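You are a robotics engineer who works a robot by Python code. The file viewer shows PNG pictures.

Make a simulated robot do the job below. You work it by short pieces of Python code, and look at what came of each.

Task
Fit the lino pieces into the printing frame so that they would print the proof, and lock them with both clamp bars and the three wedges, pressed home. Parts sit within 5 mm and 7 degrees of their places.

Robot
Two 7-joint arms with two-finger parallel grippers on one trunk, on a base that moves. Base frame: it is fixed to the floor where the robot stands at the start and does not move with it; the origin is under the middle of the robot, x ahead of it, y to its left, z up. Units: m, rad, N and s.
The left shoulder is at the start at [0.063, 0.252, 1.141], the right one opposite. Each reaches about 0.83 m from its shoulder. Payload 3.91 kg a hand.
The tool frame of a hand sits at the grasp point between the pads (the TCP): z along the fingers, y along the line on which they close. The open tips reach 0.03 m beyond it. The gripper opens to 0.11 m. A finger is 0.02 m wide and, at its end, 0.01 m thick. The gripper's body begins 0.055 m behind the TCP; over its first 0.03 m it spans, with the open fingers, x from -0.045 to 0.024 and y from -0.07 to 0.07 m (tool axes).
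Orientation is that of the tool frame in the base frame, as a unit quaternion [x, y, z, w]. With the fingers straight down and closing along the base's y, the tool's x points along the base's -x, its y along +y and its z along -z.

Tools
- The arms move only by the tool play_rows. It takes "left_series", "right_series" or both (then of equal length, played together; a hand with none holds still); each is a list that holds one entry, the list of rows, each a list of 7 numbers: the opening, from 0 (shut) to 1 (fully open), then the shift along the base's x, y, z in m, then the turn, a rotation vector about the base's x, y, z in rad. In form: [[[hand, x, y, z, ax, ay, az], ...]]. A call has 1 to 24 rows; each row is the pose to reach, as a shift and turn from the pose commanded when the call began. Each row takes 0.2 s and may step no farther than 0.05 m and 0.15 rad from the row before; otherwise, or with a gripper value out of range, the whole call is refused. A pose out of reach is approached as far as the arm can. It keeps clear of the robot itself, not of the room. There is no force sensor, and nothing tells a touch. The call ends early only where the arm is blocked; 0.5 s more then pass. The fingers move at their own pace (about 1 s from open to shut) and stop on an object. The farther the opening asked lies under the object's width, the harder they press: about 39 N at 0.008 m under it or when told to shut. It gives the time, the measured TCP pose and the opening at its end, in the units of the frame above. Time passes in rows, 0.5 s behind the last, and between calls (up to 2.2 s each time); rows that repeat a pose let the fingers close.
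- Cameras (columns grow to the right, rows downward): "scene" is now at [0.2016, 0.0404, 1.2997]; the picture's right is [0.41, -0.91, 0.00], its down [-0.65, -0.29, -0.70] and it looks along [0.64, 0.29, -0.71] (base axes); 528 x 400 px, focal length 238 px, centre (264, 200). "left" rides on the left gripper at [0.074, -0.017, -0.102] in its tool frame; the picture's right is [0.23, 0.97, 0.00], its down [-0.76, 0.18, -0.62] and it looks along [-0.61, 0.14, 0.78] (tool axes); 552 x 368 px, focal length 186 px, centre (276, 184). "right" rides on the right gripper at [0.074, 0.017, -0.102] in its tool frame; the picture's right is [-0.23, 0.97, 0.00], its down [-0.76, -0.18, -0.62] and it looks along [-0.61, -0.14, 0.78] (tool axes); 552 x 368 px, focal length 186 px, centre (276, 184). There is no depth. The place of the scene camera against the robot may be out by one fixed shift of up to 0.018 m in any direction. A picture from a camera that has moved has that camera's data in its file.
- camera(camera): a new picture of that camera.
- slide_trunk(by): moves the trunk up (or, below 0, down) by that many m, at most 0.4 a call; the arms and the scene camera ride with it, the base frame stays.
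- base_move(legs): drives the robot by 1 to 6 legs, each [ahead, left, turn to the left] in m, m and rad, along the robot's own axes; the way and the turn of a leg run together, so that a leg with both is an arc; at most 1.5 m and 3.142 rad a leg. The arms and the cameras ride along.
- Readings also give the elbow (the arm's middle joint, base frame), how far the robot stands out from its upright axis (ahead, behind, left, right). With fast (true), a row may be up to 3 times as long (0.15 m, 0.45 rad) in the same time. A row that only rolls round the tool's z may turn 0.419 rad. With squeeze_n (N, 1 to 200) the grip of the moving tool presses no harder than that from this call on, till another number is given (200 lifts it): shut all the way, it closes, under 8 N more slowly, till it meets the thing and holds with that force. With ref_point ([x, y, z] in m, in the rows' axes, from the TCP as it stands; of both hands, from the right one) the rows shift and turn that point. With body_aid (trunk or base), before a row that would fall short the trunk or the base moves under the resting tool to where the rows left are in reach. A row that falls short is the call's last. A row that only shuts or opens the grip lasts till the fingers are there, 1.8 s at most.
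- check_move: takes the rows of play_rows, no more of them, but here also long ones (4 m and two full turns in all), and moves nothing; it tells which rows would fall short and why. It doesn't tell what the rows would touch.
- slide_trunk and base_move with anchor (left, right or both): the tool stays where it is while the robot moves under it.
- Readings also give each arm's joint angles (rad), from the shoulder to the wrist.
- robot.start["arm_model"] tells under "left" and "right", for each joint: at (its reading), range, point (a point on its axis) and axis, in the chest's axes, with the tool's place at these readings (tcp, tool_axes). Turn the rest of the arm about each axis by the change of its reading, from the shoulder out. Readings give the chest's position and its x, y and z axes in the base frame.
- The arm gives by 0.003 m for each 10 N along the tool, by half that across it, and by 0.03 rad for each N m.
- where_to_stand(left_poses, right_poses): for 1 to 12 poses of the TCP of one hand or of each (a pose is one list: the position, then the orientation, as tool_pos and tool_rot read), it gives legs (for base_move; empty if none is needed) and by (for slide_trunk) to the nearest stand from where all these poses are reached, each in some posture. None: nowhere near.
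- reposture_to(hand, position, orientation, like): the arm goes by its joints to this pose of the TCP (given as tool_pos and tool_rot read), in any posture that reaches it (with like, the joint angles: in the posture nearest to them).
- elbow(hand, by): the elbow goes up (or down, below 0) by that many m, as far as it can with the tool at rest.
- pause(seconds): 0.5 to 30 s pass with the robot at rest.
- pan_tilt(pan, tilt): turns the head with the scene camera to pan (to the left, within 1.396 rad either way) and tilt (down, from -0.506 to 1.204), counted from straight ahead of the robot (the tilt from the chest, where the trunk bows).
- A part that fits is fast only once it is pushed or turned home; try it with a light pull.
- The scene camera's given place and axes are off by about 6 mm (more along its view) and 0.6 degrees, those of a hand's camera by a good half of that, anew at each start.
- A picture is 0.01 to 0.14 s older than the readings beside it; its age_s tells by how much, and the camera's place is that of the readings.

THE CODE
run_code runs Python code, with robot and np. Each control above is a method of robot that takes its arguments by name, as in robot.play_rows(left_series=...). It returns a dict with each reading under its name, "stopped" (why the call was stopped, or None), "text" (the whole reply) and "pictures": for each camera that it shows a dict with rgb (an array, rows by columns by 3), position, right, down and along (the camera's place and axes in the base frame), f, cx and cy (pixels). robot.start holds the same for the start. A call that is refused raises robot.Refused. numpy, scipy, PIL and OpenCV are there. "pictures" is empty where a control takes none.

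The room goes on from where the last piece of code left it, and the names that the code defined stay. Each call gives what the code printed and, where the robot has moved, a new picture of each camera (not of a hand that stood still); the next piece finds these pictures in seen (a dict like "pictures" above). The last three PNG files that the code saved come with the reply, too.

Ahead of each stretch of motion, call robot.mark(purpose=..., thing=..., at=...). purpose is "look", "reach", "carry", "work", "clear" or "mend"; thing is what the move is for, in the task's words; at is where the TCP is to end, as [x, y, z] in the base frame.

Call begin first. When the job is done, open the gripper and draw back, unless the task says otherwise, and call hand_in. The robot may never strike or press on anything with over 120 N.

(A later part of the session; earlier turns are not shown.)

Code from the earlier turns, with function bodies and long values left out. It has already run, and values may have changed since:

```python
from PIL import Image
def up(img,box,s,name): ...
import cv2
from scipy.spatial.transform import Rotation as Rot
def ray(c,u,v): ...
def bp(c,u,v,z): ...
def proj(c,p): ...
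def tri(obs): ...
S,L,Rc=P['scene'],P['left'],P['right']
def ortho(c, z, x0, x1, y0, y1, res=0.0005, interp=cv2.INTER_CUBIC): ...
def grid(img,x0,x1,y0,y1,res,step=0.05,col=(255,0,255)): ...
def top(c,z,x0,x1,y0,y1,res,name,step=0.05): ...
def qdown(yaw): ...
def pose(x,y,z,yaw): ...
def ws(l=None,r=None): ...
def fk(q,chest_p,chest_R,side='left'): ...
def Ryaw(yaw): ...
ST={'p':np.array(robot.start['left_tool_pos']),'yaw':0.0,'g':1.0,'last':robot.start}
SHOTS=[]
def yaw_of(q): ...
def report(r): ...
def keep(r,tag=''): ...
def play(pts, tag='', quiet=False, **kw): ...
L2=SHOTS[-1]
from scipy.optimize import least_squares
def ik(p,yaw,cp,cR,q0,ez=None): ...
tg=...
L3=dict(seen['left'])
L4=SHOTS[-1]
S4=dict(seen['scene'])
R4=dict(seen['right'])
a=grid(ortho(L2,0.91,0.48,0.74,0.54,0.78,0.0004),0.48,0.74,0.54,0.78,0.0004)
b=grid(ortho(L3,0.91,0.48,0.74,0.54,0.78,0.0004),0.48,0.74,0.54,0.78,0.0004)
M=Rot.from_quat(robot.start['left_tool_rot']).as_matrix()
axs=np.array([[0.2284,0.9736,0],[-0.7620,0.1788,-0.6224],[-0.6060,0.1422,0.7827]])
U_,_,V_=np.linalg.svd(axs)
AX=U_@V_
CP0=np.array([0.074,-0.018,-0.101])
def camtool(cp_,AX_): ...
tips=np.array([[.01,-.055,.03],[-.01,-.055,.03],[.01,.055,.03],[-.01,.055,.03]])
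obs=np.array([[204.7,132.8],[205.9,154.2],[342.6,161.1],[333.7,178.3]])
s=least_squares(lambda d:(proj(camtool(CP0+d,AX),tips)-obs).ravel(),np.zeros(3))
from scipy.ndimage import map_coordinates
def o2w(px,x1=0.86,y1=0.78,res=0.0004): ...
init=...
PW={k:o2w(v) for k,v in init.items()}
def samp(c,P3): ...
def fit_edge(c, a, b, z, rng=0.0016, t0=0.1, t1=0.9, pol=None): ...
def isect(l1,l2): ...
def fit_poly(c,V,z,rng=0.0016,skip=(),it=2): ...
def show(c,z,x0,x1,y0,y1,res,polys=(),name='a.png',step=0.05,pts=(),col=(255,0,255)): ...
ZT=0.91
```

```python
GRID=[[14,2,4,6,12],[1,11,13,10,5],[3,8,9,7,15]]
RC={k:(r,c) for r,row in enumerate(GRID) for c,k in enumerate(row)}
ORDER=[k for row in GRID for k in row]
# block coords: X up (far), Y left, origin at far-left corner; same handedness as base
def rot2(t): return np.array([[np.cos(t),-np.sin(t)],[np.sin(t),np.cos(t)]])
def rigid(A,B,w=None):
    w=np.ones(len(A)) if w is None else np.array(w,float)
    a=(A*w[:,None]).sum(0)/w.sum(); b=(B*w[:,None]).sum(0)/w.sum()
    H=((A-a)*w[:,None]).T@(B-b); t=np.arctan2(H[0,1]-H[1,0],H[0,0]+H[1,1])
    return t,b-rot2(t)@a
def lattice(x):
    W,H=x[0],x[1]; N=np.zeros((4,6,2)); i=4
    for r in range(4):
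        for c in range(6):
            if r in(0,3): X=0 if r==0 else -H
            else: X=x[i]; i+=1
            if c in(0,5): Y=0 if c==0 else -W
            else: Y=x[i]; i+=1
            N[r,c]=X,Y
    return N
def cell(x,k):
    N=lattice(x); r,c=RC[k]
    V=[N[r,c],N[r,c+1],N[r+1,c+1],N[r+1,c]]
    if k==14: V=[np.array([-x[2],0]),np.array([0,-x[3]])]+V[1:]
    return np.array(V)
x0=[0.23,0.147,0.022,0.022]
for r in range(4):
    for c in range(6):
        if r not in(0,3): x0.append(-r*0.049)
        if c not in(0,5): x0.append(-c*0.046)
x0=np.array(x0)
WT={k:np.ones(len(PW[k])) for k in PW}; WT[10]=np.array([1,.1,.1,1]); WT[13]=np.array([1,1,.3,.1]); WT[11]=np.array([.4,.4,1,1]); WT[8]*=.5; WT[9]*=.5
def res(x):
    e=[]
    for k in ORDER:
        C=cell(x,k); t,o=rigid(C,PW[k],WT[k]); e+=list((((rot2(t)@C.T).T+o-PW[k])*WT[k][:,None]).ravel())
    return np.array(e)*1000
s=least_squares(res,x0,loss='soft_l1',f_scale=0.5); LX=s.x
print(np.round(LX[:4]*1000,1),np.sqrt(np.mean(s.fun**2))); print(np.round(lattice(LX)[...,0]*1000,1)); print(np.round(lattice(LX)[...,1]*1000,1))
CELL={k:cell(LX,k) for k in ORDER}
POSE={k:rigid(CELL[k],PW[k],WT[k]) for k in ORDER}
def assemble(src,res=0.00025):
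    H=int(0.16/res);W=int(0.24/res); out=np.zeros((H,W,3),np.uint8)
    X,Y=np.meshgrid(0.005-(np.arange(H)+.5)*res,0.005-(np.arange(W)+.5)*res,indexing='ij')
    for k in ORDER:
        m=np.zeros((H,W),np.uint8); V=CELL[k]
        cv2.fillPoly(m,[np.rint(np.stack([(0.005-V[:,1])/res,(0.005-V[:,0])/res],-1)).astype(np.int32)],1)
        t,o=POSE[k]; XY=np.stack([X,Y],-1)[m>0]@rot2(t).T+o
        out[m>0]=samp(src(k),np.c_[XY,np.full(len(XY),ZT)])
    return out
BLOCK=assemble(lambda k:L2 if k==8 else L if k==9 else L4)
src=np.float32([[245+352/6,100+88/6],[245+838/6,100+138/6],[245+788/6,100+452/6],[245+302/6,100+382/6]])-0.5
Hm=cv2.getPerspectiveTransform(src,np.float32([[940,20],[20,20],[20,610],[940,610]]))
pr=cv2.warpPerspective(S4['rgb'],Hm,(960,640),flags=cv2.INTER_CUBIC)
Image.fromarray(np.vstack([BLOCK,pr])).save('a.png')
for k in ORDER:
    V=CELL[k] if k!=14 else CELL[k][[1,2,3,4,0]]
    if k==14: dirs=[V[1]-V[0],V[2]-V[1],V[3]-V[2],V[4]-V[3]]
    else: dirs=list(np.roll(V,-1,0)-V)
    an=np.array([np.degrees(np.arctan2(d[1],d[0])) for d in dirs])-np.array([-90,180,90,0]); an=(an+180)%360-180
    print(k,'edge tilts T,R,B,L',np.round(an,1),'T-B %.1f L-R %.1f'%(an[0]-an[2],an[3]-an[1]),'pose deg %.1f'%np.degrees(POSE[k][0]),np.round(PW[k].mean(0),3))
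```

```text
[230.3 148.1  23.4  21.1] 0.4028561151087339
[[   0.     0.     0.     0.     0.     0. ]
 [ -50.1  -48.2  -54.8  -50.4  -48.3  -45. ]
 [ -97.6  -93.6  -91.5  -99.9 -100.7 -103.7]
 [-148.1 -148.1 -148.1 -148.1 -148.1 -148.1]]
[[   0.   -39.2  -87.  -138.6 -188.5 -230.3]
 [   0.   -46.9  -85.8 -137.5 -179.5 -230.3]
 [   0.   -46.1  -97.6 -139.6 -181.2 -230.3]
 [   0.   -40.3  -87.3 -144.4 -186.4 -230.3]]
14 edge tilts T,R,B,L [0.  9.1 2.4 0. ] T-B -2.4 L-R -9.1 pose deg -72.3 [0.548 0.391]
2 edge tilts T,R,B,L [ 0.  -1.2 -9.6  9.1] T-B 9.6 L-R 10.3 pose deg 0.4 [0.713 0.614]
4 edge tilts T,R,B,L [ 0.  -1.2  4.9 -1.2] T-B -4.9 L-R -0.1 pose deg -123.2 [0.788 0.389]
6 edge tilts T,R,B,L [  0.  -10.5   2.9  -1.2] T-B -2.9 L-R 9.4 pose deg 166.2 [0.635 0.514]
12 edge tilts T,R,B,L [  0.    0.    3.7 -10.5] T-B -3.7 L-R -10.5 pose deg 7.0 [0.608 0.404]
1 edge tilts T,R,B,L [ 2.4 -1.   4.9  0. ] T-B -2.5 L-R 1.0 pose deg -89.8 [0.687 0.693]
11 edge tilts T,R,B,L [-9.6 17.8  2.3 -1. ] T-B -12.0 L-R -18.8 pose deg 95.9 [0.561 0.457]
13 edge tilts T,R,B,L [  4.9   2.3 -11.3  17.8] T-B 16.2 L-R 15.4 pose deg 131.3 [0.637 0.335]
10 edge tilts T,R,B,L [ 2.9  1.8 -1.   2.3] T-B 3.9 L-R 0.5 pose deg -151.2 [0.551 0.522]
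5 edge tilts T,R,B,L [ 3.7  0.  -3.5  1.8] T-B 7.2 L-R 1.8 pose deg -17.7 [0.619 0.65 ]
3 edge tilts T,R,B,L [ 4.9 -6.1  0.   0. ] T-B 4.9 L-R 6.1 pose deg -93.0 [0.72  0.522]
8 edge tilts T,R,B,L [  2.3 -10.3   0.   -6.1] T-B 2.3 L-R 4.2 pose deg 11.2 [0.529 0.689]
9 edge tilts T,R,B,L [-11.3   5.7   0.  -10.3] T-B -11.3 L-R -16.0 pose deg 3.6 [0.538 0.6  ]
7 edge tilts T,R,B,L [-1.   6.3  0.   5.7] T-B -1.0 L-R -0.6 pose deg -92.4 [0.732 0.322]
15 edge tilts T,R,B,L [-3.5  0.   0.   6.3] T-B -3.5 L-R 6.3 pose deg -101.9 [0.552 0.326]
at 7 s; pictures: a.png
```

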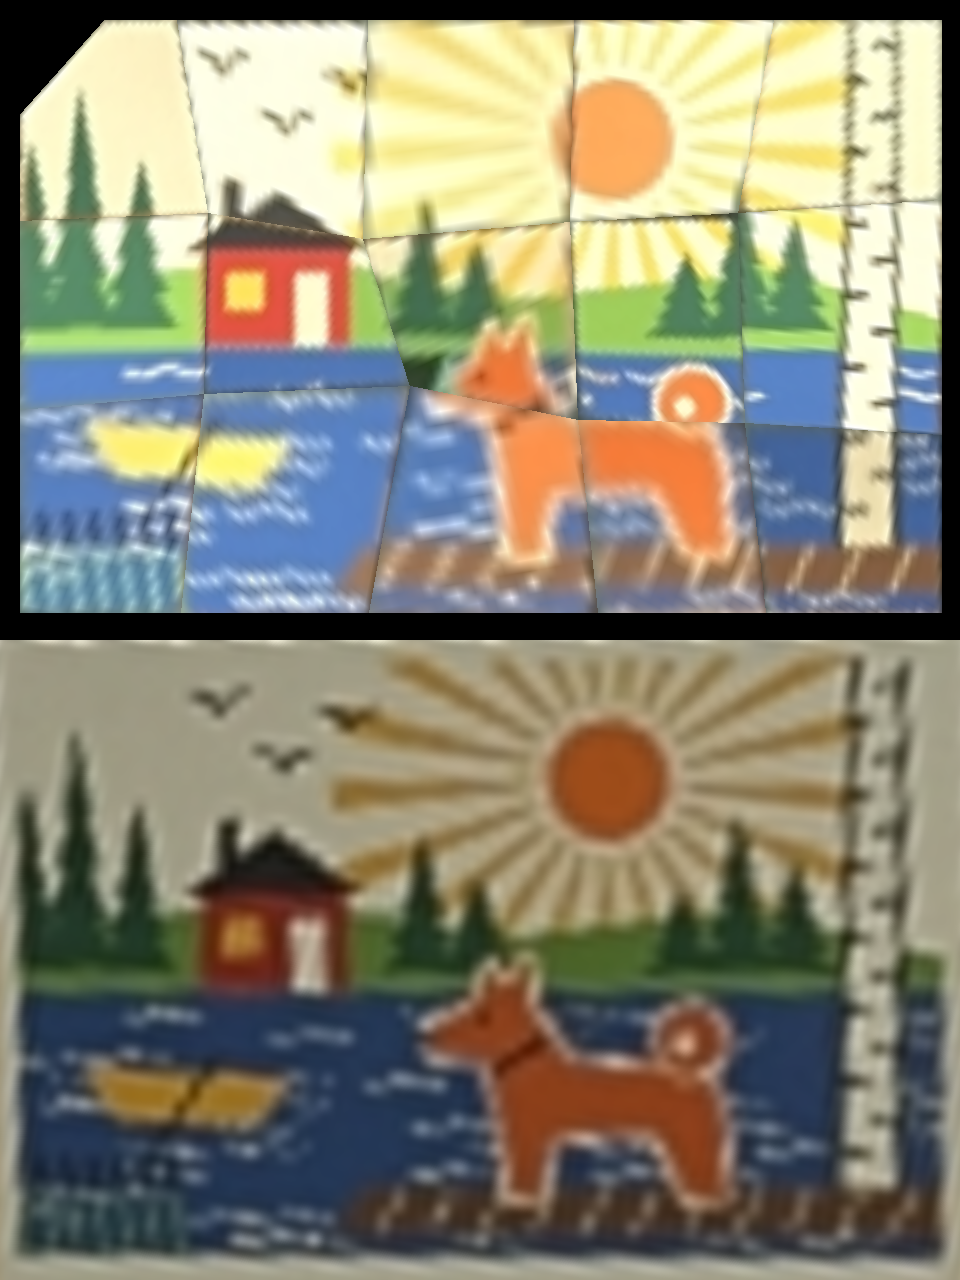

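```python
a=show(R4,0.905,0.59,0.91,-0.14,0.24,0.0005,name=None)
b=show(S4,0.905,0.59,0.91,-0.14,0.24,0.0005,name=None)
Image.fromarray(np.hstack([a,b])).save('a.png')
# piece top height from photometric match between left views
def ncc(a,b):
    a=a-a.mean(0);b=b-b.mean(0);return (a*b).sum()/np.sqrt((a*a).sum()*(b*b).sum())
def inner(V,n=30,sh=0.85):
    V=np.array(V)[-4:] if len(V)==5 else np.array(V); m=V.mean(0); V=m+(V-m)*sh
    s,t=np.meshgrid(np.linspace(0,1,n),np.linspace(0,1,n)); s=s.ravel()[:,None];t=t.ravel()[:,None]
    return (1-t)*((1-s)*V[0]+s*V[1])+t*((1-s)*V[3]+s*V[2])
from scipy.optimize import minimize
def shift_to(cA,cB,V,z):
    XY=inner(V); A=samp(cA,np.c_[XY,np.full(len(XY),z)])
    f=lambda d:-ncc(A,samp(cB,np.c_[XY+d*1e-3,np.full(len(XY),z)]))
    g=min([(f(np.array([i,j])),i,j) for i in range(-8,9,2) for j in range(-8,9,2)])
    s=minimize(f,np.array(g[1:],float),method='Nelder-Mead',options=dict(xatol=0.02,initial_simplex=np.array(g[1:],float)+np.array([[0,0],[1,0],[0,1]])))
    return s.x*1e-3,-s.fun
for nm,cB,ks in [('L',L,[10,11,14]),('L2',L2,[1,5,11,14]),('L3',L3,[1,5,11,14,12,15]),('S4',S4,[1,5,11,14,12,15,7,3]),('S',S,[1,5,11,14,12,15,7,3])]:
    for k in ks:
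        d,q=shift_to(L4,cB,PW[k],ZT); m=PW[k].mean(0)
        p,e=tri([(L4,*proj(L4,[*m,ZT])),(cB,*proj(cB,[*(m+d),ZT]))])
        print(nm,k,np.round(d*1000,1),round(q,2),np.round(p,4))
```

```text
L 10 [0.8 2.6] 0.95 [0.5506 0.5231 0.9113]
L 11 [0.9 2.3] 0.98 [0.5607 0.4588 0.9114]
L 14 [1.  2.3] 0.95 [0.5478 0.3931 0.9116]
L2 1 [-2.2 -0.2] 0.96 [0.688  0.6944 0.9079]
L2 5 [-1.8 -0.1] 0.94 [0.6194 0.6504 0.9082]
L2 11 [-1.5  0.2] 0.98 [0.5609 0.4573 0.9084]
L2 14 [-1.5  0.7] 0.96 [0.5478 0.3911 0.9084]
L3 1 [-0.   1.9] 0.96 [0.6876 0.6946 0.9093]
L3 5 [-0.9  2. ] 0.95 [0.6195 0.6513 0.9083]
L3 11 [-0.7  1.5] 0.97 [0.5609 0.4581 0.9092]
L3 14 [-0.9  1.9] 0.96 [0.5478 0.3921 0.9092]
L3 12 [-0.2  1.3] 0.86 [0.6079 0.405  0.91  ]
L3 15 [-0.5  1.2] 0.92 [0.5519 0.3262 0.9096]
S4 1 [2.2 2.8] 0.9 [0.6869 0.6918 0.913 ]
S4 5 [1.5 3.2] 0.91 [0.6188 0.6484 0.9135]
S4 11 [-0.   3.7] 0.97 [0.5604 0.4581 0.9133]
S4 14 [-0.5  3.6] 0.97 [0.5472 0.3927 0.913 ]
S4 12 [0.  3.8] 0.89 [0.6071 0.4055 0.9134]
S4 15 [-1.   4.2] 0.98 [0.551  0.3278 0.9133]
S4 7 [-0.5  3.3] 0.94 [0.7302 0.3233 0.9128]
S4 3 [0.9 3.1] 0.89 [0.7189 0.5216 0.9131]
S 1 [3.3 3.9] 0.85 [0.686  0.6916 0.9135]
S 5 [2.2 4.7] 0.85 [0.6181 0.6488 0.9133]
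S 11 [0.7 4.7] 0.94 [0.56   0.4586 0.9129]
S 14 [0.5 4.9] 0.89 [0.5469 0.3932 0.9129]
S 12 [1.2 4.5] 0.79 [0.6069 0.4058 0.913 ]
S 15 [0.1 4.9] 0.94 [0.5509 0.3282 0.9128]
S 7 [1.7 4.1] 0.87 [0.7302 0.3235 0.9131]
S 3 [2.  4.4] 0.82 [0.7182 0.5219 0.9134]
at 7 s; pictures: a.png
```

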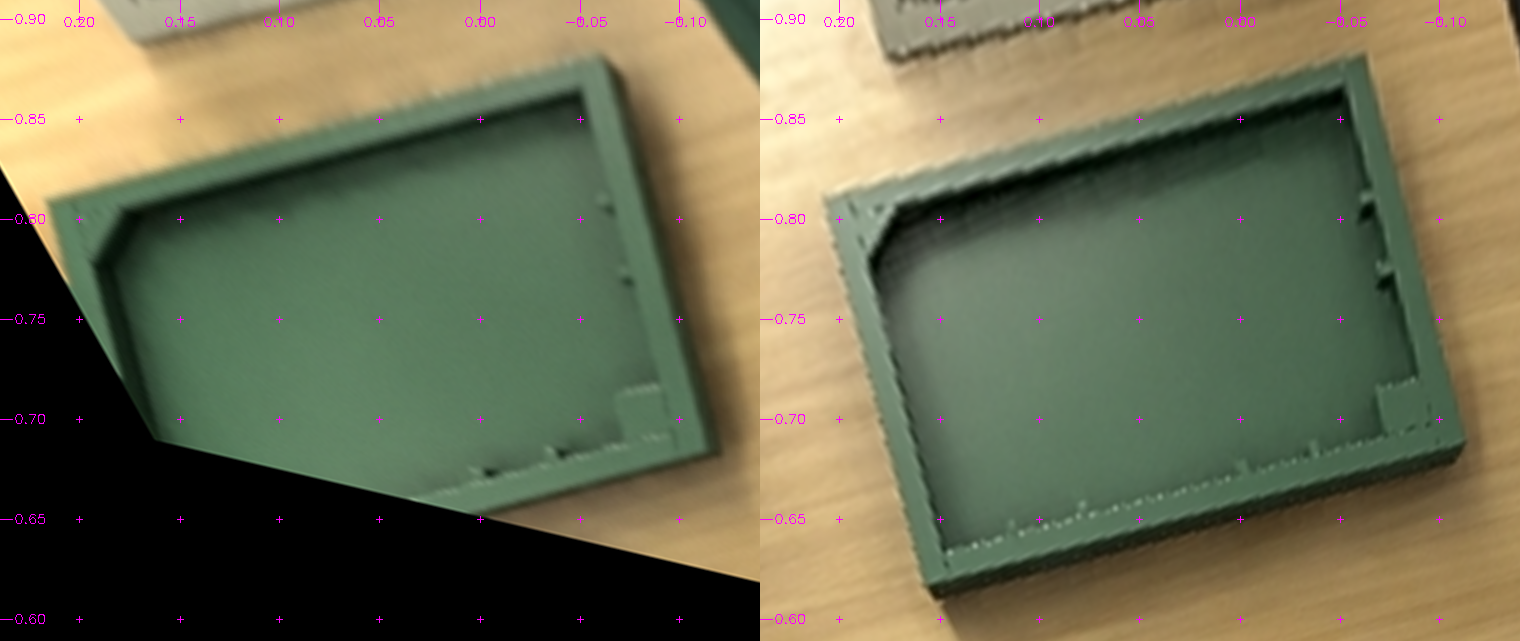

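```python
r=ST['last']; cp=np.array(r['chest position']); cR=np.array(r['chest axes']).T; q_now=np.array(r['left_joint angles'])
def place(k,pose=None):
    t,o=POSE[k] if pose is None else pose
    return CELL[k]@rot2(t).T+o
print(place(14))
for ez in (1.2,1.15,1.10):
    q,e,J=ik(np.array([0.555,0.39,1.02]),np.radians(-72),cp,cR,np.array([1.0,1.2,-0.5,2.2,1.6,-1.6,-0.3]),ez)
    print(ez,np.round(q,2),round(e,4),np.round(J[3],3))
    print([np.round(fk(q_now+(q-q_now)*s,cp,cR)[0],2).tolist() for s in (0.25,.5,.75)])
d=np.array([0.555,0.39,1.02])-ST['p']
print(robot.check_move(left_series=[[[1,*d,0,0,-0.6],[1,*(np.array([0.555,0.39,0.935])-ST['p']),0,0,-0.6],[1,*(np.array([0.65,0.25,1.0])-ST['p']),0,0,0],[1,*(np.array([0.78,0.15,0.935])-ST['p']),0,0,0.9],[1,*(np.array([0.83,-0.01,0.935])-ST['p']),0,0,0.9]]])['text'])
```

```text
[[0.56853566 0.39706499]
 [0.55554767 0.36837741]
 [0.5382566  0.36287273]
 [0.51632395 0.40645854]
 [0.56042509 0.4225416 ]]
1.2 [ 2.46  1.67 -2.17  2.43  1.53 -1.61 -0.47] 0.0 [0.316 0.585 1.2  ]
[[0.59, 0.5, 1.12], [0.57, 0.48, 1.08], [0.56, 0.43, 1.04]]
1.15 [ 2.9   1.72 -2.57  2.43  1.51 -1.69 -0.48] 0.0001 [0.316 0.583 1.175]
[[0.58, 0.51, 1.13], [0.56, 0.49, 1.08], [0.55, 0.44, 1.04]]
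1.1 [ 2.9   1.73 -2.57  2.43  1.51 -1.69 -0.48] 0.0001 [0.316 0.583 1.174]
[[0.58, 0.51, 1.13], [0.56, 0.49, 1.08], [0.55, 0.44, 1.04]]
every row is in reach
at 7 s; pictures: scene
```

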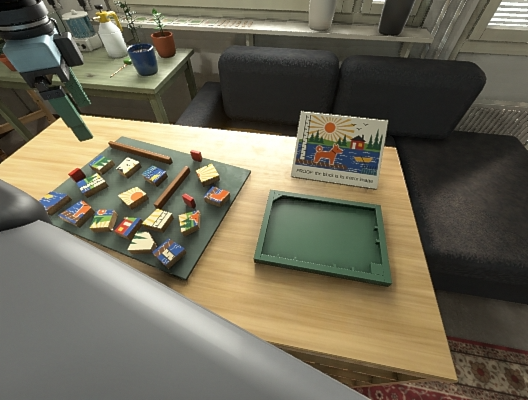

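```python
for ez in (1.15,1.12,1.09):
    q,e,J=ik(np.array([0.555,0.39,1.01]),np.radians(-72),cp,cR,np.array([0.5,1.3,0.0,2.35,1.3,-1.8,-0.4]),ez)
    print(ez,np.round(q,2),round(e,4),np.round(J[3],3))
    print([np.round(fk(q_now+(q-q_now)*s,cp,cR)[0],2).tolist() for s in (0.25,.5,.75)])
q=np.array([0.5,1.3,0.0,2.35,1.3,-1.8,-0.4])
for k,(x,y) in tg.items():
    q1,e,J=ik(np.array([x,y,0.935]),0.28,cp,cR,np.array([1.2,1.0,-0.8,1.8,1.4,-1.6,0.4]),ez=1.11)
    print(k,np.round(q1,2),round(e,4),np.round(J[3],2),round(np.linalg.norm(J[5]-J[1]),3))
```

```text
1.15 [-0.07  1.35  0.4   2.43  1.46 -1.75 -0.49] 0.0 [0.316 0.579 1.15 ]
[[0.62, 0.46, 1.12], [0.6, 0.44, 1.07], [0.58, 0.41, 1.04]]
1.12 [ 0.06  1.26  0.32  2.43  1.42 -1.85 -0.5 ] 0.0 [0.318 0.571 1.12 ]
[[0.61, 0.46, 1.12], [0.6, 0.44, 1.07], [0.58, 0.41, 1.04]]
1.09 [ 0.15  1.16  0.29  2.43  1.39 -1.95 -0.52] 0.0 [0.322 0.56  1.09 ]
[[0.61, 0.46, 1.12], [0.59, 0.44, 1.07], [0.58, 0.41, 1.04]]
p8 [ 2.76  2.01 -2.32  1.54  1.23 -1.65 -0.07] 0.0 [0.25 0.56 1.11] 0.502
p1 [ 0.86  1.14 -0.25  1.02  1.07 -1.67 -0.12] 0.0 [0.42 0.55 1.11] 0.588
LB [ 1.22  0.91 -0.46  0.81  0.9  -1.68 -0.08] 0.0 [0.5  0.51 1.11] 0.612
W [ 1.3   0.87 -0.88  1.22  1.16 -1.66  0.48] 0.0 [0.52 0.49 1.11] 0.56
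p15 [ 0.39  1.26 -0.36  2.48  1.18 -1.66  1.24] 0.0 [0.35 0.57 1.11] 0.267
p14 [ 2.54  1.7  -2.57  2.4   1.27 -1.41  1.04] 0.0001 [0.31 0.58 1.18] 0.288
fl [ 1.47  0.53 -1.29  1.61  1.24 -1.65  1.3 ] 0.0 [0.59 0.4  1.11] 0.487
fr [ 1.51  0.   -1.22  1.04  1.09 -1.67  1.23] 0.0 [0.63 0.22 1.11] 0.585
rw [ 1.51 -0.07 -1.3   1.11  1.12 -1.66  1.39] 0.0 [0.62 0.2  1.11] 0.576
nl [ 1.48  0.59 -1.44  2.09  1.25 -1.65  1.75] 0.0 [0.58 0.41 1.11] 0.373
nr [ 1.53  0.16 -1.47  1.68  1.24 -1.65  1.77] 0.0 [0.63 0.27 1.11] 0.472
at 7 s; pictures: none, as the robot has not moved
```

```python
yaw=POSE[14][0]; tgt=np.array([0.548,0.396,1.01])
robot.mark(purpose="reach",thing="lino piece with the cut corner",at=[0.547,0.394,0.934])
r=robot.reposture_to(hand='left',position=tgt.tolist(),orientation=Ryaw(yaw).as_quat().tolist(),like=[0.06,1.26,0.32,2.43,1.42,-1.85,-0.5])
ST['p']=tgt.copy(); ST['yaw']=yaw
report(r); c=keep(r,'hover14')
M=Rot.from_quat(c['tq']).as_matrix(); print(np.round(M.T@(c['position']-c['tp']),4), np.round(Ryaw(yaw).as_matrix().T@(c['position']-tgt),4))
show(c,ZT,0.48,0.76,0.26,0.56,0.0003,[place(k) for k in ORDER])
```

```text
t 9.0 pos [0.5481, 0.397, 1.0098] err mm [ 0.1  1.  -0.2] yaw -72.4 (cmd -72.3) tilt [0.0019 0.006 ] w 0.1099 stopped None
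   q [-0.038, 1.255, 0.431, 2.443, 1.429, -1.85, -0.532] elbow [0.3084, 0.5711, 1.12] chest [0.294, -0.0002, 1.2215]
[ 0.072  -0.018  -0.1022] [ 0.0724 -0.0179 -0.1023]
at 9 s; pictures: scene, left, a.png
```

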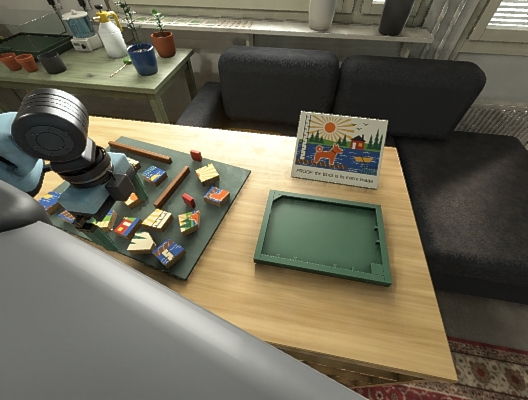

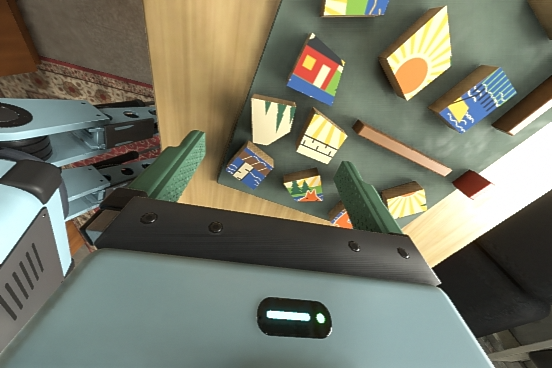

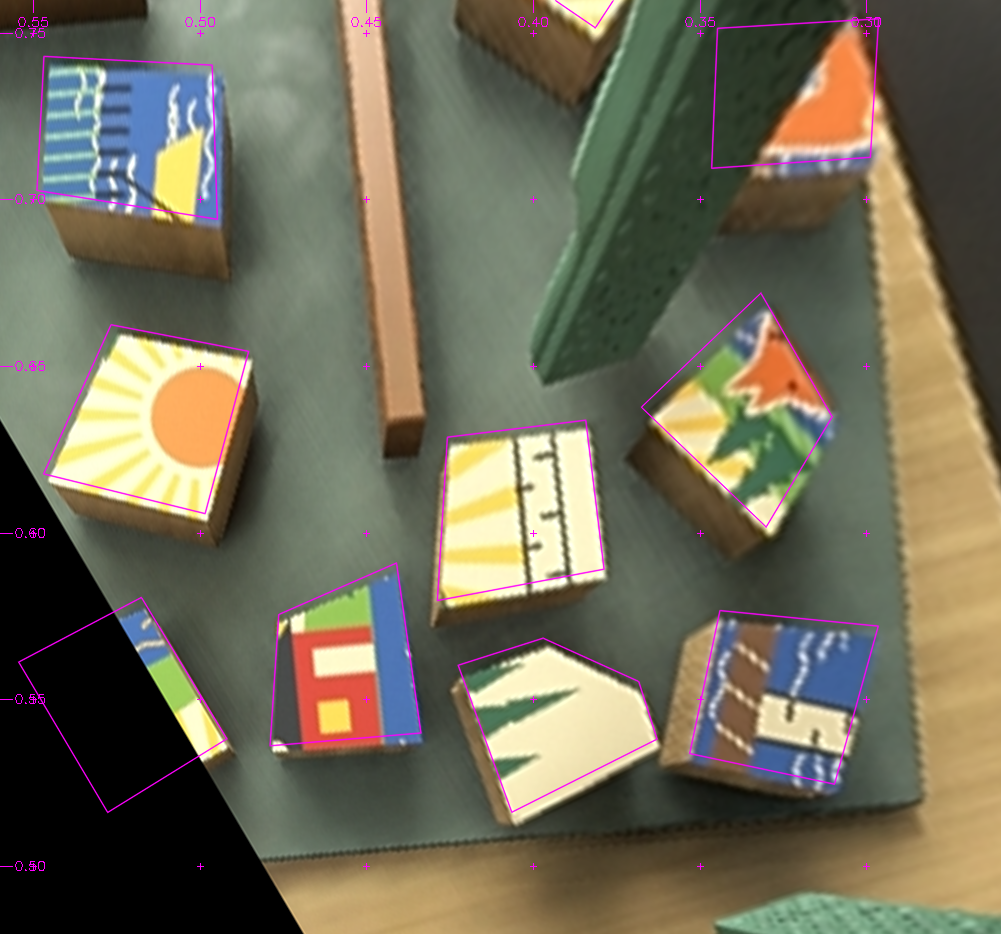

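```python
BODY=np.array([[0,368],[0,340],[60,262],[92,244],[78,228],[100,200],[116,184],[145,186],[145,196],[412,232],[440,272],[470,296],[552,345],[552,368]],np.int32)
def finger_pts(w,sg):
    a=[[x,sg*(w/2+t),0.03] for x in(-.0095,.0095) for t in(0,0.009)]+[[x,sg*(w/2+t),0.008] for x in(-.0105,.0105) for t in(0,0.012)]
    b=[[x,sg*(w/2+t),0.008] for x in(-.0105,.0105) for t in(0,0.019)]+[[x,sg*(w/2+t),-0.055] for x in(-.013,.013) for t in(0,0.026)]
    return [np.array(a),np.array(b)]
MOUNT={'p':CP0+np.array([0.0011,0.0012,-0.0003]),'AX':AX.copy()}
def gmask(w):
    m=np.zeros((368,552),np.uint8); cv2.fillPoly(m,[BODY],1); ct=camtool(MOUNT['p'],MOUNT['AX'])
    for sg in(-1,1):
        for Pn in finger_pts(w,sg):
            cv2.fillConvexPoly(m,cv2.convexHull(np.rint(proj(ct,Pn)-0.5).astype(np.int32)),1)
    return cv2.dilate(m,np.ones((3,3),np.uint8))
def valid(c,P3):
    if 'mask' not in c: c['mask']=gmask(c['w']) if 'w' in c else np.zeros(c['rgb'].shape[:2],np.uint8)
    uv=proj(c,P3); H,W=c['mask'].shape
    front=(np.asarray(P3)-c['position'])@c['along']>0.02
    ok=(uv[...,0]>2)&(uv[...,0]<W-2)&(uv[...,1]>2)&(uv[...,1]<H-2)&front
    u=np.clip(uv[...,0].astype(int),0,W-1);v=np.clip(uv[...,1].astype(int),0,H-1)
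    return ok&(c['mask'][v,u]==0)
def edge_obs(c,A,B,rpx=1.5,t0=0.08,t1=0.92,pol=None,minlen=6,extra=None,ridge=False):
    # A,B 3D ends; returns two image points on the found edge, score, length in px
    ts=np.linspace(t0,t1,60); Pn=A+(B-A)*ts[:,None]; ok=valid(c,Pn)
    uv=proj(c,Pn)
    if extra is not None:
        ok&=extra[np.clip(uv[:,1].astype(int),0,367),np.clip(uv[:,0].astype(int),0,551)]==0
    if ok.sum()<10: return None
    uv=uv[ok]; Ln=np.linalg.norm(uv[-1]-uv[0])
    if Ln<minlen: return None
    d=(uv[-1]-uv[0])/Ln; n=np.array([d[1],-d[0]]); s=(uv-uv[0])@d/Ln
    st=0.05; kr=int(rpx/st); offs=np.arange(-kr,kr+1)*st
    img=c.get('f32')
    if img is None: img=c['f32']=c['rgb'].astype(np.float32)
    def f(Q): return cv2.remap(img,(Q[...,0]-0.5).astype(np.float32),(Q[...,1]-0.5).astype(np.float32),cv2.INTER_CUBIC)
    Q=uv[:,None]+offs[None,:,None]*n
    D=f(Q-0.6*n)-f(Q+0.6*n); G=np.linalg.norm(D,axis=-1)
    if pol is not None: G=G*(np.sign(D.sum(-1))*pol>0)
    G=G**0.8; ks=np.arange(-kr,kr+1)
    idx=np.rint(kr+ks[:,None,None]*(1-s)+ks[None,:,None]*s).astype(int)
    sc=G[np.arange(len(s))[None,None,:],idx].mean(-1); i,j=np.unravel_index(sc.argmax(),sc.shape)
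    return dict(p=np.array([uv[0]+ks[i]*st*n,uv[-1]+ks[j]*st*n]),sc=sc.max(),len=Ln*ok.sum()/max(1,(np.where(ok)[0][-1]-np.where(ok)[0][0]+1)),edge=max(abs(ks[i]),abs(ks[j]))==kr)
def line_res(c,A,B,pts):
    m=A+(B-A)*np.array([[0.0],[1.0]]); a,b=proj(c,m); d=(b-a)/np.linalg.norm(b-a); n=np.array([d[1],-d[0]])
    return (pts-a)@n   # >0: observed lies outside (for clockwise outlines)
def tool_from_reads(c):
    # fuse the tool reading with the pose implied by the camera reading
    Mc=np.array([c['right'],c['down'],c['along']]).T@AX; U_,_,V_=np.linalg.svd(Mc); Rc_=Rot.from_matrix(U_@V_)
    Rt=Rot.from_quat(c['tq']); Rm=Rot.from_rotvec((Rc_*Rt.inv()).as_rotvec()*0.5)*Rt
    pc=c['position']-Rm.as_matrix()@np.array([0.0735,-0.0182,-0.1012])
    return (pc+c['tp'])/2,Rm
def mkcam(c,p,R,mp=None,mAX=None):
    mp=MOUNT['p'] if mp is None else mp; mAX=MOUNT['AX'] if mAX is None else mAX
    M=R.as_matrix(); d=dict(c); d['position']=p+M@mp; d['right'],d['down'],d['along']=(M@mAX.T).T; d['TP']=p; d['TR']=R
    return d
L0=dict(L); L0.update(tp=np.array(robot.start['left_tool_pos']),tq=np.array(robot.start['left_tool_rot']),w=0.11)
L3.update(tp=np.array([0.3492,0.4871,1.1688]),tq=np.array([0.318,0.948,-0.001,-0.001]),w=0.11)
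VIEWS=[L0,L2,L3,L4,SHOTS[-1]]
for c in VIEWS: c['f32']=c['rgb'].astype(np.float32); c['mask']=gmask(c['w'])
im=SHOTS[-1]['rgb'].copy(); im[SHOTS[-1]['mask']>0]=im[SHOTS[-1]['mask']>0]//2+np.array([100,0,100],np.uint8); up(im,(0,0,552,368),2,'a.png')
def P3(V,z): return np.c_[V,np.full(len(V),z)]
def fit_piece(c,k,pose,z,rpx=(3,1.2),extra=None,fitz=False,ret=False):
    x=np.array([pose[0],*pose[1],z])
    for rp in rpx:
        V=P3(place(k,(x[0],x[1:3])),x[3]); n=len(V)
        ob=[(i,edge_obs(c,V[i],V[(i+1)%n],rp,extra=extra)) for i in range(n)]; ob=[(i,o) for i,o in ob if o]
        if len(ob)<2: return None
        xs=x.copy()
        def f(d):
            zz=xs[3]+(d[3]*1e-3 if fitz else 0)
            V=P3(place(k,(xs[0]+d[0]*0.04,xs[1:3]+d[1:3]*1e-3)),zz)
            return np.concatenate([(line_res(c,V[i],V[(i+1)%n],o['p'])-BIAS)*min(1,o['len']/25)**0.5 for i,o in ob]+[d*0.02])
        s=least_squares(f,np.zeros(4),loss='soft_l1',f_scale=0.25); d=s.x
        x=xs+np.array([d[0]*0.04,d[1]*1e-3,d[2]*1e-3,d[3]*1e-3 if fitz else 0])
    if ret: return (x[0],x[1:3]),x[3],ob,s.fun[:-4]
    return (x[0],x[1:3])
BIAS=0.0
OBS=[]
for vi,c in enumerate(VIEWS):
    cc=mkcam(c,*tool_from_reads(c))
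    for k in ORDER:
        V=place(k)
        if valid(cc,P3(inner(V,6),ZT)).mean()<0.6: continue
        cref=L2 if k==8 else L0 if k==9 else L4
        d,q=shift_to(cref,cc,V,ZT)
        if q<0.6: print('skip',vi,k,q); continue
        o=fit_piece(cc,k,(POSE[k][0],POSE[k][1]+d),ZT,rpx=(1.3,1.0),ret=True)
        if o: OBS+=[(vi,k,i,e) for i,e in o[2]]
print(len(OBS),[sum(o[0]==v for o in OBS) for v in range(5)])
```

```text
167 [17, 26, 42, 53, 29]
at 9 s; pictures: a.png
```

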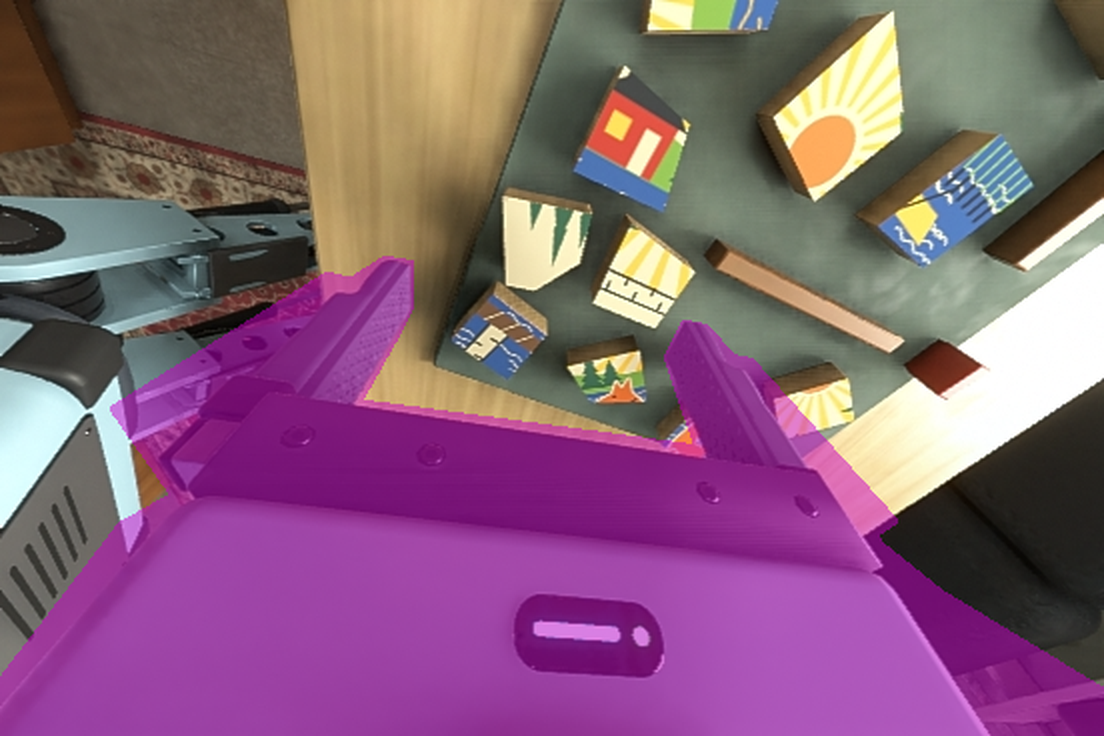

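```python
TIPS=np.array([[.009,-.055,.03],[-.009,-.055,.03],[.009,.055,.03],[-.009,.055,.03]])
def bundle(VIEWS,OBS,stand0=(0,1,2)):
    nL=len(LX); nv=len(VIEWS); T0=[tool_from_reads(c) for c in VIEWS]
    def unpack(x):
        lx=LX+x[:nL]*1e-3; i=nL
        ps={k:(POSE[k][0]+x[i+3*j]*0.03,POSE[k][1]+x[i+3*j+1:i+3*j+3]*1e-3) for j,k in enumerate(ORDER)}; i+=45
        z=ZT+x[i]*1e-3; bias=x[i+1]; i+=2
        mp=CP0+x[i:i+3]*1e-3; mAX=AX@Rot.from_rotvec(x[i+3:i+6]*1e-3).as_matrix().T; pri=[x[i:i+3]/2.5,x[i+3:i+6]/4.5]; i+=6
        b=x[i:i+3]; pri.append(b/np.array([1.5,1.5,2])); i+=3
        cams=[]
        for v in range(nv):
            p,R=T0[v]; d=x[i:i+6]; i+=6; pri+=[d[:3]/0.6,d[3:]/1.2]
            p=p+d[:3]*1e-3; R=Rot.from_rotvec(d[3:]*1e-3)*R
            if v in stand0:
                Rb=Rot.from_rotvec([0,0,b[2]*1e-3]); p=Rb.apply(p)+[b[0]*1e-3,b[1]*1e-3,0]; R=Rb*R
            cams.append(mkcam(VIEWS[v],p,R,mp,mAX))
        return lx,ps,z,bias,mp,mAX,cams,np.concatenate(pri)
    def f(x):
        lx,ps,z,bias,mp,mAX,cams,pri=unpack(x)
        Vs={k:P3(cell(lx,k)@rot2(ps[k][0]).T+ps[k][1],z) for k in ORDER}
        e=[(line_res(cams[v],Vs[k][i],Vs[k][(i+1)%len(Vs[k])],o['p'])-bias)*min(1,o['len']/25)**0.5/0.25 for v,k,i,o in OBS]
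        e.append((proj(camtool(mp,mAX),TIPS)-obs).ravel()/0.5)
        return np.concatenate(e+[pri,x[:nL+45]*0.02])
    s=least_squares(f,np.zeros(nL+45+2+6+3+6*nv),loss='soft_l1',f_scale=1.5,max_nfev=15)
    C=np.linalg.inv(s.jac.T@s.jac); sd=np.sqrt(np.diag(C))
    print('rms px',np.sqrt(np.mean(s.fun[:2*len(OBS)]**2))*0.25,'z,bias,mount,base',np.round(s.x[nL+45:nL+56],2),'sd',np.round(sd[nL+45:nL+56],2))
    print(np.round(s.x[nL+56:].reshape(-1,6),2))
    return unpack(s.x)
lx,ps,z,bias,mp,mAX,cams,_=bundle(VIEWS,OBS)
print(np.round(lx[:4]*1000,1),z,mp)
```

```text
rms px 0.2618415656146399 z,bias,mount,base [-0.52  0.1   1.08  1.26 -0.46 -1.87  2.11  4.8   0.26  0.12 -0.46] sd [1.34 0.06 0.42 0.44 0.56 1.52 1.76 3.04 1.1  1.02 1.26]
[[-0.25 -0.57 -0.16 -0.97  0.44  0.04]
 [ 0.22  0.95  0.05  0.42  0.1   0.41]
 [ 0.07 -0.16  0.28 -0.29 -0.22 -0.58]
 [-0.52 -0.22 -0.1   0.58 -0.14 -0.7 ]
 [ 0.46  0.2  -0.06 -0.37 -0.3   0.75]]
[227.9 147.9  21.7  21.6] 0.9094814485824225 [ 0.07508037 -0.01674246 -0.10146473]
at 9 s; pictures: none, as the robot has not moved
```

```python
LX=lx; POSE=ps; ZT=z; BIAS=bias; MOUNT={'p':mp,'AX':mAX}; CELL={k:cell(LX,k) for k in ORDER}; CAMS=cams
for v in (0,1,3,4):
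    cc=CAMS[v]; hs=[]
    for k in ORDER:
        V=place(k); n=len(V)
        for i in range(n):
            a,b=V[i],V[(i+1)%n]; d=(b-a)/np.linalg.norm(b-a); nn=np.array([-d[1],d[0]])
            t=(cc['position'][:2]-(a+b)/2)@nn/(cc['position'][2]-ZT)
            if t<0.4: continue
            o=edge_obs(cc,np.r_[a,ZT-0.02],np.r_[b,ZT-0.02],1.5)
            if not o or o['edge']: continue
            s=least_squares(lambda h:line_res(cc,np.r_[a,ZT-h[0]*1e-3],np.r_[b,ZT-h[0]*1e-3],o['p']),[20.]); hs.append(round(s.x[0],1))
    print(v,hs,np.median(hs))
c=CAMS[4]
up(c['rgb'],(340,105,510,210),8,'a.png')
up(CAMS[3]['rgb'],(220,90,340,200),9,'b.png')
up(CAMS[3]['rgb'],(390,0,450,125),8,'c.png')
```

```text
0 [np.float64(21.2), np.float64(20.1), np.float64(19.8), np.float64(21.9), np.float64(20.4), np.float64(19.0), np.float64(19.2), np.float64(17.9)] 19.950000000000003
1 [np.float64(20.0), np.float64(19.4), np.float64(18.2), np.float64(20.9), np.float64(22.4), np.float64(21.3), np.float64(19.8), np.float64(19.7), np.float64(21.3), np.float64(19.4), np.float64(23.6), np.float64(17.6), np.float64(19.5)] 19.8
3 [np.float64(20.2), np.float64(20.2), np.float64(16.8), np.float64(20.4), np.float64(22.5)] 20.2
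4 [np.float64(19.7), np.float64(21.5), np.float64(18.8), np.float64(20.3), np.float64(18.7), np.float64(19.1), np.float64(21.7)] 19.7
at 9 s; pictures: a.png, b.png, c.png
```

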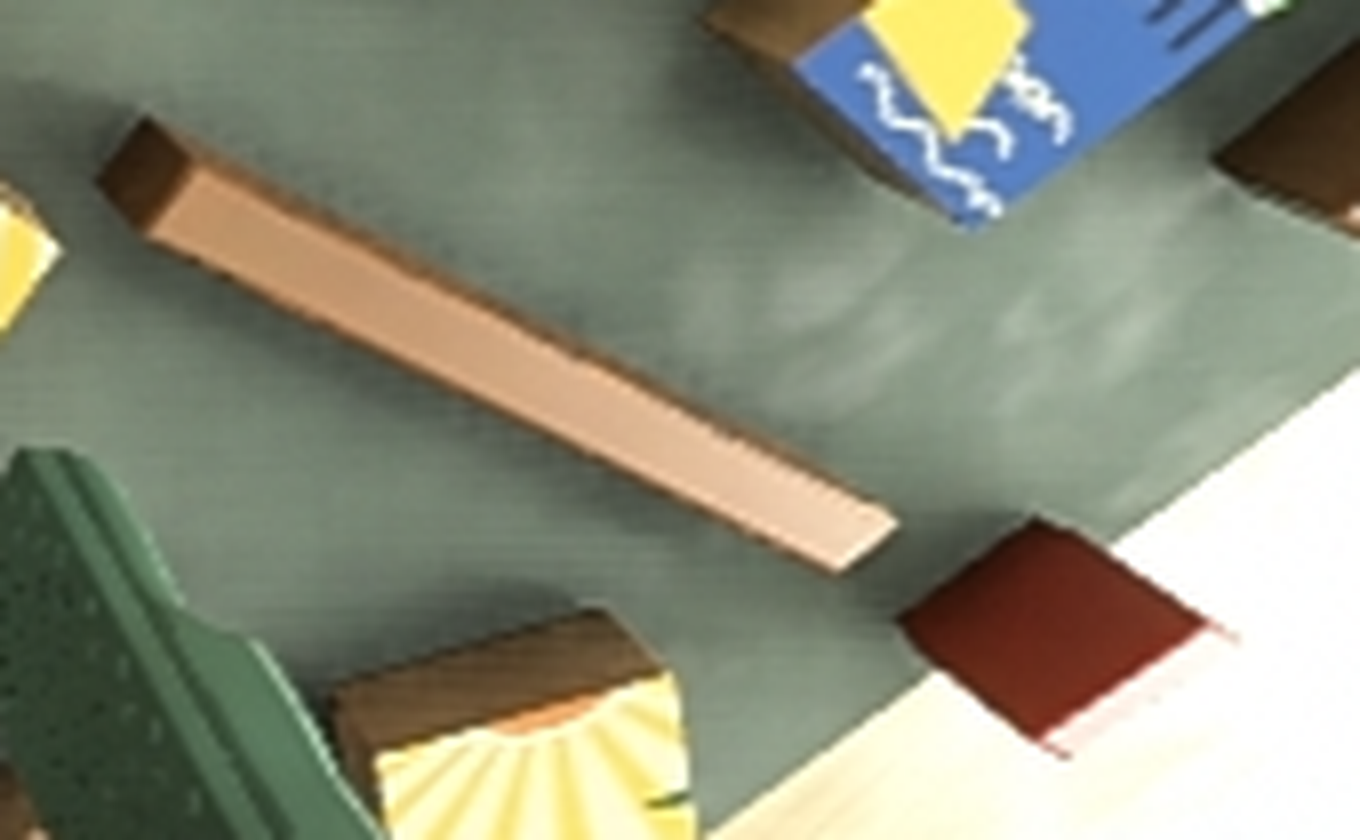

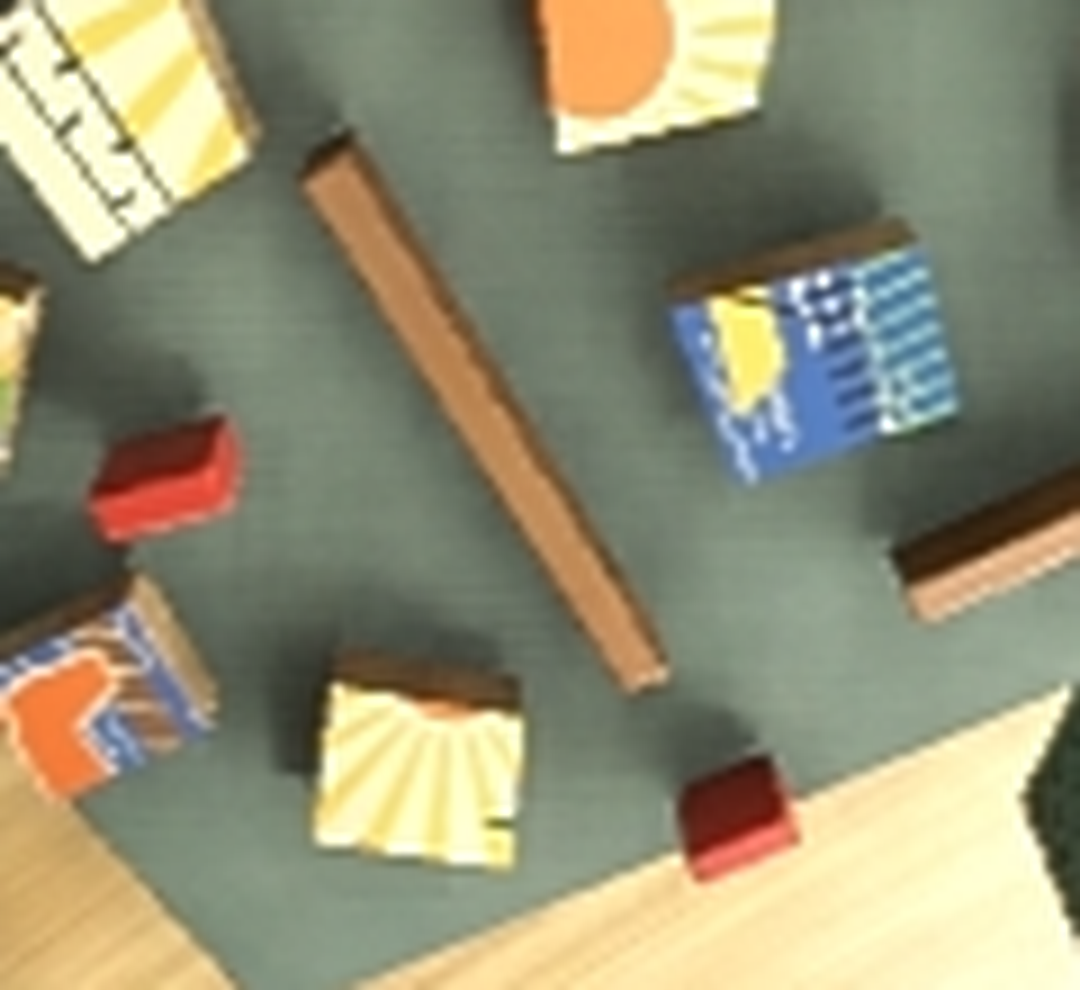

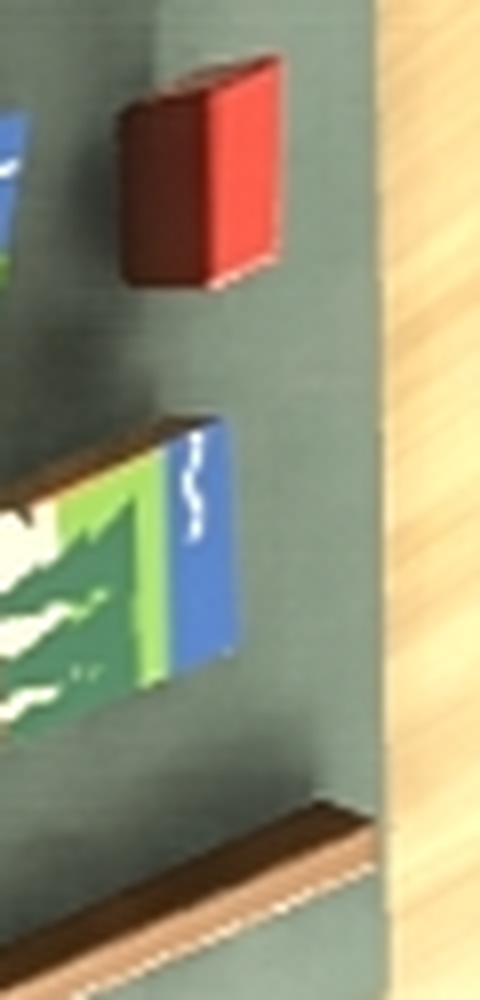

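```python
ZM=ZT-0.02
def box_verts(x,z0):
    cx,cy,t,Ln,Wt,Wb,H,sk=x
    loc=[(-Ln/2,-Wb/2,0),(Ln/2,-Wb/2,0),(Ln/2,Wb/2,0),(-Ln/2,Wb/2,0),(-Ln/2,-Wt/2+sk,H),(Ln/2,-Wt/2+sk,H),(Ln/2,Wt/2+sk,H),(-Ln/2,Wt/2+sk,H)]
    loc=np.array(loc); return np.c_[loc[:,:2]@rot2(t).T+[cx,cy],loc[:,2]+z0]
FACES=[(3,2,1,0),(4,5,6,7),(0,1,5,4),(1,2,6,5),(2,3,7,6),(3,0,4,7)]
def vis_edges(V,c,faces=FACES):
    es=set()
    for f in faces:
        n=np.cross(V[f[1]]-V[f[0]],V[f[2]]-V[f[1]]); n/=np.linalg.norm(n); m=V[list(f)].mean(0); t=c['position']-m
        if n@t/np.linalg.norm(t)>0.06:
            for i in range(len(f)): es.add(tuple(sorted((f[i],f[(i+1)%len(f)]))))
    return sorted(es)
def fit_box(cams,x,z0,free,rps=(2.5,1.5,1.0),tie=False,minlen=4):
    x=np.array(x,float); sc=np.array([1e-3,1e-3,.02,1e-3,1e-3,1e-3,1e-3,1e-3])
    def mk(xs,d):
        y=xs.copy(); y[free]+=d*sc[free]
        if tie: y[5]=y[4]
        return y
    for rp in rps:
        V=box_verts(x,z0)
        ob=[(c,e,edge_obs(c,V[e[0]],V[e[1]],rp,minlen=minlen,t0=.12,t1=.88)) for c in cams for e in vis_edges(V,c)]; ob=[o for o in ob if o[2]]
        xs=x.copy()
        def f(d):
            V=box_verts(mk(xs,d),z0)
            return np.concatenate([line_res(c,V[e[0]],V[e[1]],o['p'])*min(1.5,o['len']/20)**.5*min(1,o['sc']/20) for c,e,o in ob]+[d*0.03])
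        s=least_squares(f,np.zeros(len(free)),loss='soft_l1',f_scale=0.3); x=mk(xs,s.x)
    return x,np.sqrt(np.mean(s.fun**2))
def overlay(c,edges,box,s,name=None):
    im=np.array(Image.fromarray(c['rgb']).crop(box).resize(((box[2]-box[0])*s,(box[3]-box[1])*s),Image.BICUBIC))
    for A,B in edges:
        q=(proj(c,np.array([A,B]))-box[:2])*s-0.5
        cv2.line(im,tuple(np.rint(q[0]*16).astype(int).tolist()),tuple(np.rint(q[1]*16).astype(int).tolist()),(0,255,255),1,cv2.LINE_AA,4)
    if name: Image.fromarray(im).save(name)
    return im
def box_edges(x,z0,c):
    V=box_verts(x,z0); return [(V[a],V[b]) for a,b in vis_edges(V,c)]
c3,c4=CAMS[3],CAMS[4]
print('SB corner',tri([(c4,340+150/8,105+235/8),(c3,220+305/9,90+183/9)]))
print('SB corner2',tri([(c4,340+898/8,105+523/8),(c3,220+668/9,90+675/9)]))
print('W far',tri([(c4,340+1040/8,105+742/8),(c3,220+690/9,90+855/9)]), bp(c4,340+897/8,105+620/8,ZM),bp(c4,340+1035/8,105+517/8,ZM))
print('W mid',bp(c3,220+90/9,90+505/9,0.925),bp(c3,220+243/9,90+470/9,0.925),bp(c3,220+110/9,90+540/9,0.925))
print('W left',[np.round(bp(c3,390+u/8,v/8,0.925),4) for u,v in [(210,92),(283,58),(280,255),(212,290)]])
print('LB',[np.round(bp(c3,u,v,0.91),4) for u,v in [(220+912/9,90+595/9),(220+930/9,90+622/9),(390+375/8,825/8),(390+378/8,865/8)]])
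```

```text
SB corner (array([0.63705475, 0.43635924, 0.90987217]), [array([ 0.1, -0.2]), array([-0.1,  0.1])])
SB corner2 (array([0.78329443, 0.46249178, 0.90822308]), [array([ 0. , -0.1]), array([-0.,  0.])])
W far (array([0.82849923, 0.44980833, 0.92449296]), [array([ 0.3, -0.4]), array([-0.2,  0.2])]) [0.83096653 0.44972646 0.88948145] [0.82874383 0.47570444 0.88948145]
W mid [0.67616418 0.36157719 0.925     ] [0.68289245 0.39756952 0.925     ] [0.68557644 0.36090604 0.925     ]
W left [array([0.6088, 0.7052, 0.925 ]), array([0.6092, 0.7164, 0.925 ]), array([0.6378, 0.7171, 0.925 ]), array([0.6382, 0.706 , 0.925 ])]
LB [array([0.785 , 0.5258, 0.91  ]), array([0.7943, 0.5279, 0.91  ]), array([0.7637, 0.7502, 0.91  ]), array([0.7741, 0.7515, 0.91  ])]
at 9 s; pictures: none, as the robot has not moved
```

```python
SB,e=fit_box([c3,c4],[0.710,0.4495,np.radians(6),0.148,0.012,0.012,0.0195,0],ZM,[0,1,2,3,4,6],tie=True); print('SB',np.round(SB,4),e)
LB,e=fit_box([c3,c4],[0.7793,0.639,np.radians(95.3),0.226,0.011,0.011,0.020,0],ZM,[0,1,2,3,4,6],tie=True); print('LB',np.round(LB,4),e)
WF,e=fit_box([c3,c4],[0.833,0.463,np.radians(95),0.027,0.011,0.007,0.035,0],ZM,[0,1,2,3,4,5,6]); print('WF',np.round(WF,4),e)
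WL,e=fit_box([c3,CAMS[1],CAMS[2]],[0.6235,0.711,np.radians(1),0.029,0.011,0.007,0.035,0],ZM,[0,1,2,3,4,5,6]); print('WL',np.round(WL,4),e)
WM,e=fit_box([c3],[0.684,0.377,np.radians(92),0.029,0.011,0.007,WL[6],0],ZM,[0,1,2,3,4,5]); print('WM',np.round(WM,4),e)
overlay(c4,box_edges(SB,ZM,c4)+box_edges(WF,ZM,c4)+box_edges(LB,ZM,c4),(340,85,552,210),7,'a.png')
overlay(c3,sum([box_edges(b,ZM,c3) for b in (SB,WF,LB,WL,WM)],[]),(220,0,450,200),6,'b.png')
a=overlay(CAMS[1],box_edges(WL,ZM,CAMS[1]),(415,160,455,205),14); b=overlay(CAMS[1],[],(415,160,455,205),14)
Image.fromarray(np.hstack([a,b])).save('c.png')
```

```text
SB [0.7174 0.4483 0.107  0.1545 0.0107 0.0107 0.0115 0.    ] 0.4388075322500737
LB [0.7778 0.6377 1.6561 0.2275 0.0111 0.0111 0.023  0.    ] 0.2814564503964751
WF [0.8349 0.463  1.6482 0.0293 0.0094 0.0107 0.0331 0.    ] 0.15179265232183134
WL [0.6243 0.7131 0.0173 0.0297 0.0106 0.0097 0.0322 0.    ] 0.19394062964314968
WM [0.6842 0.3743 1.4275 0.0308 0.0116 0.0102 0.0322 0.    ] 0.2048806500735209
at 9 s; pictures: a.png, b.png, c.png
```

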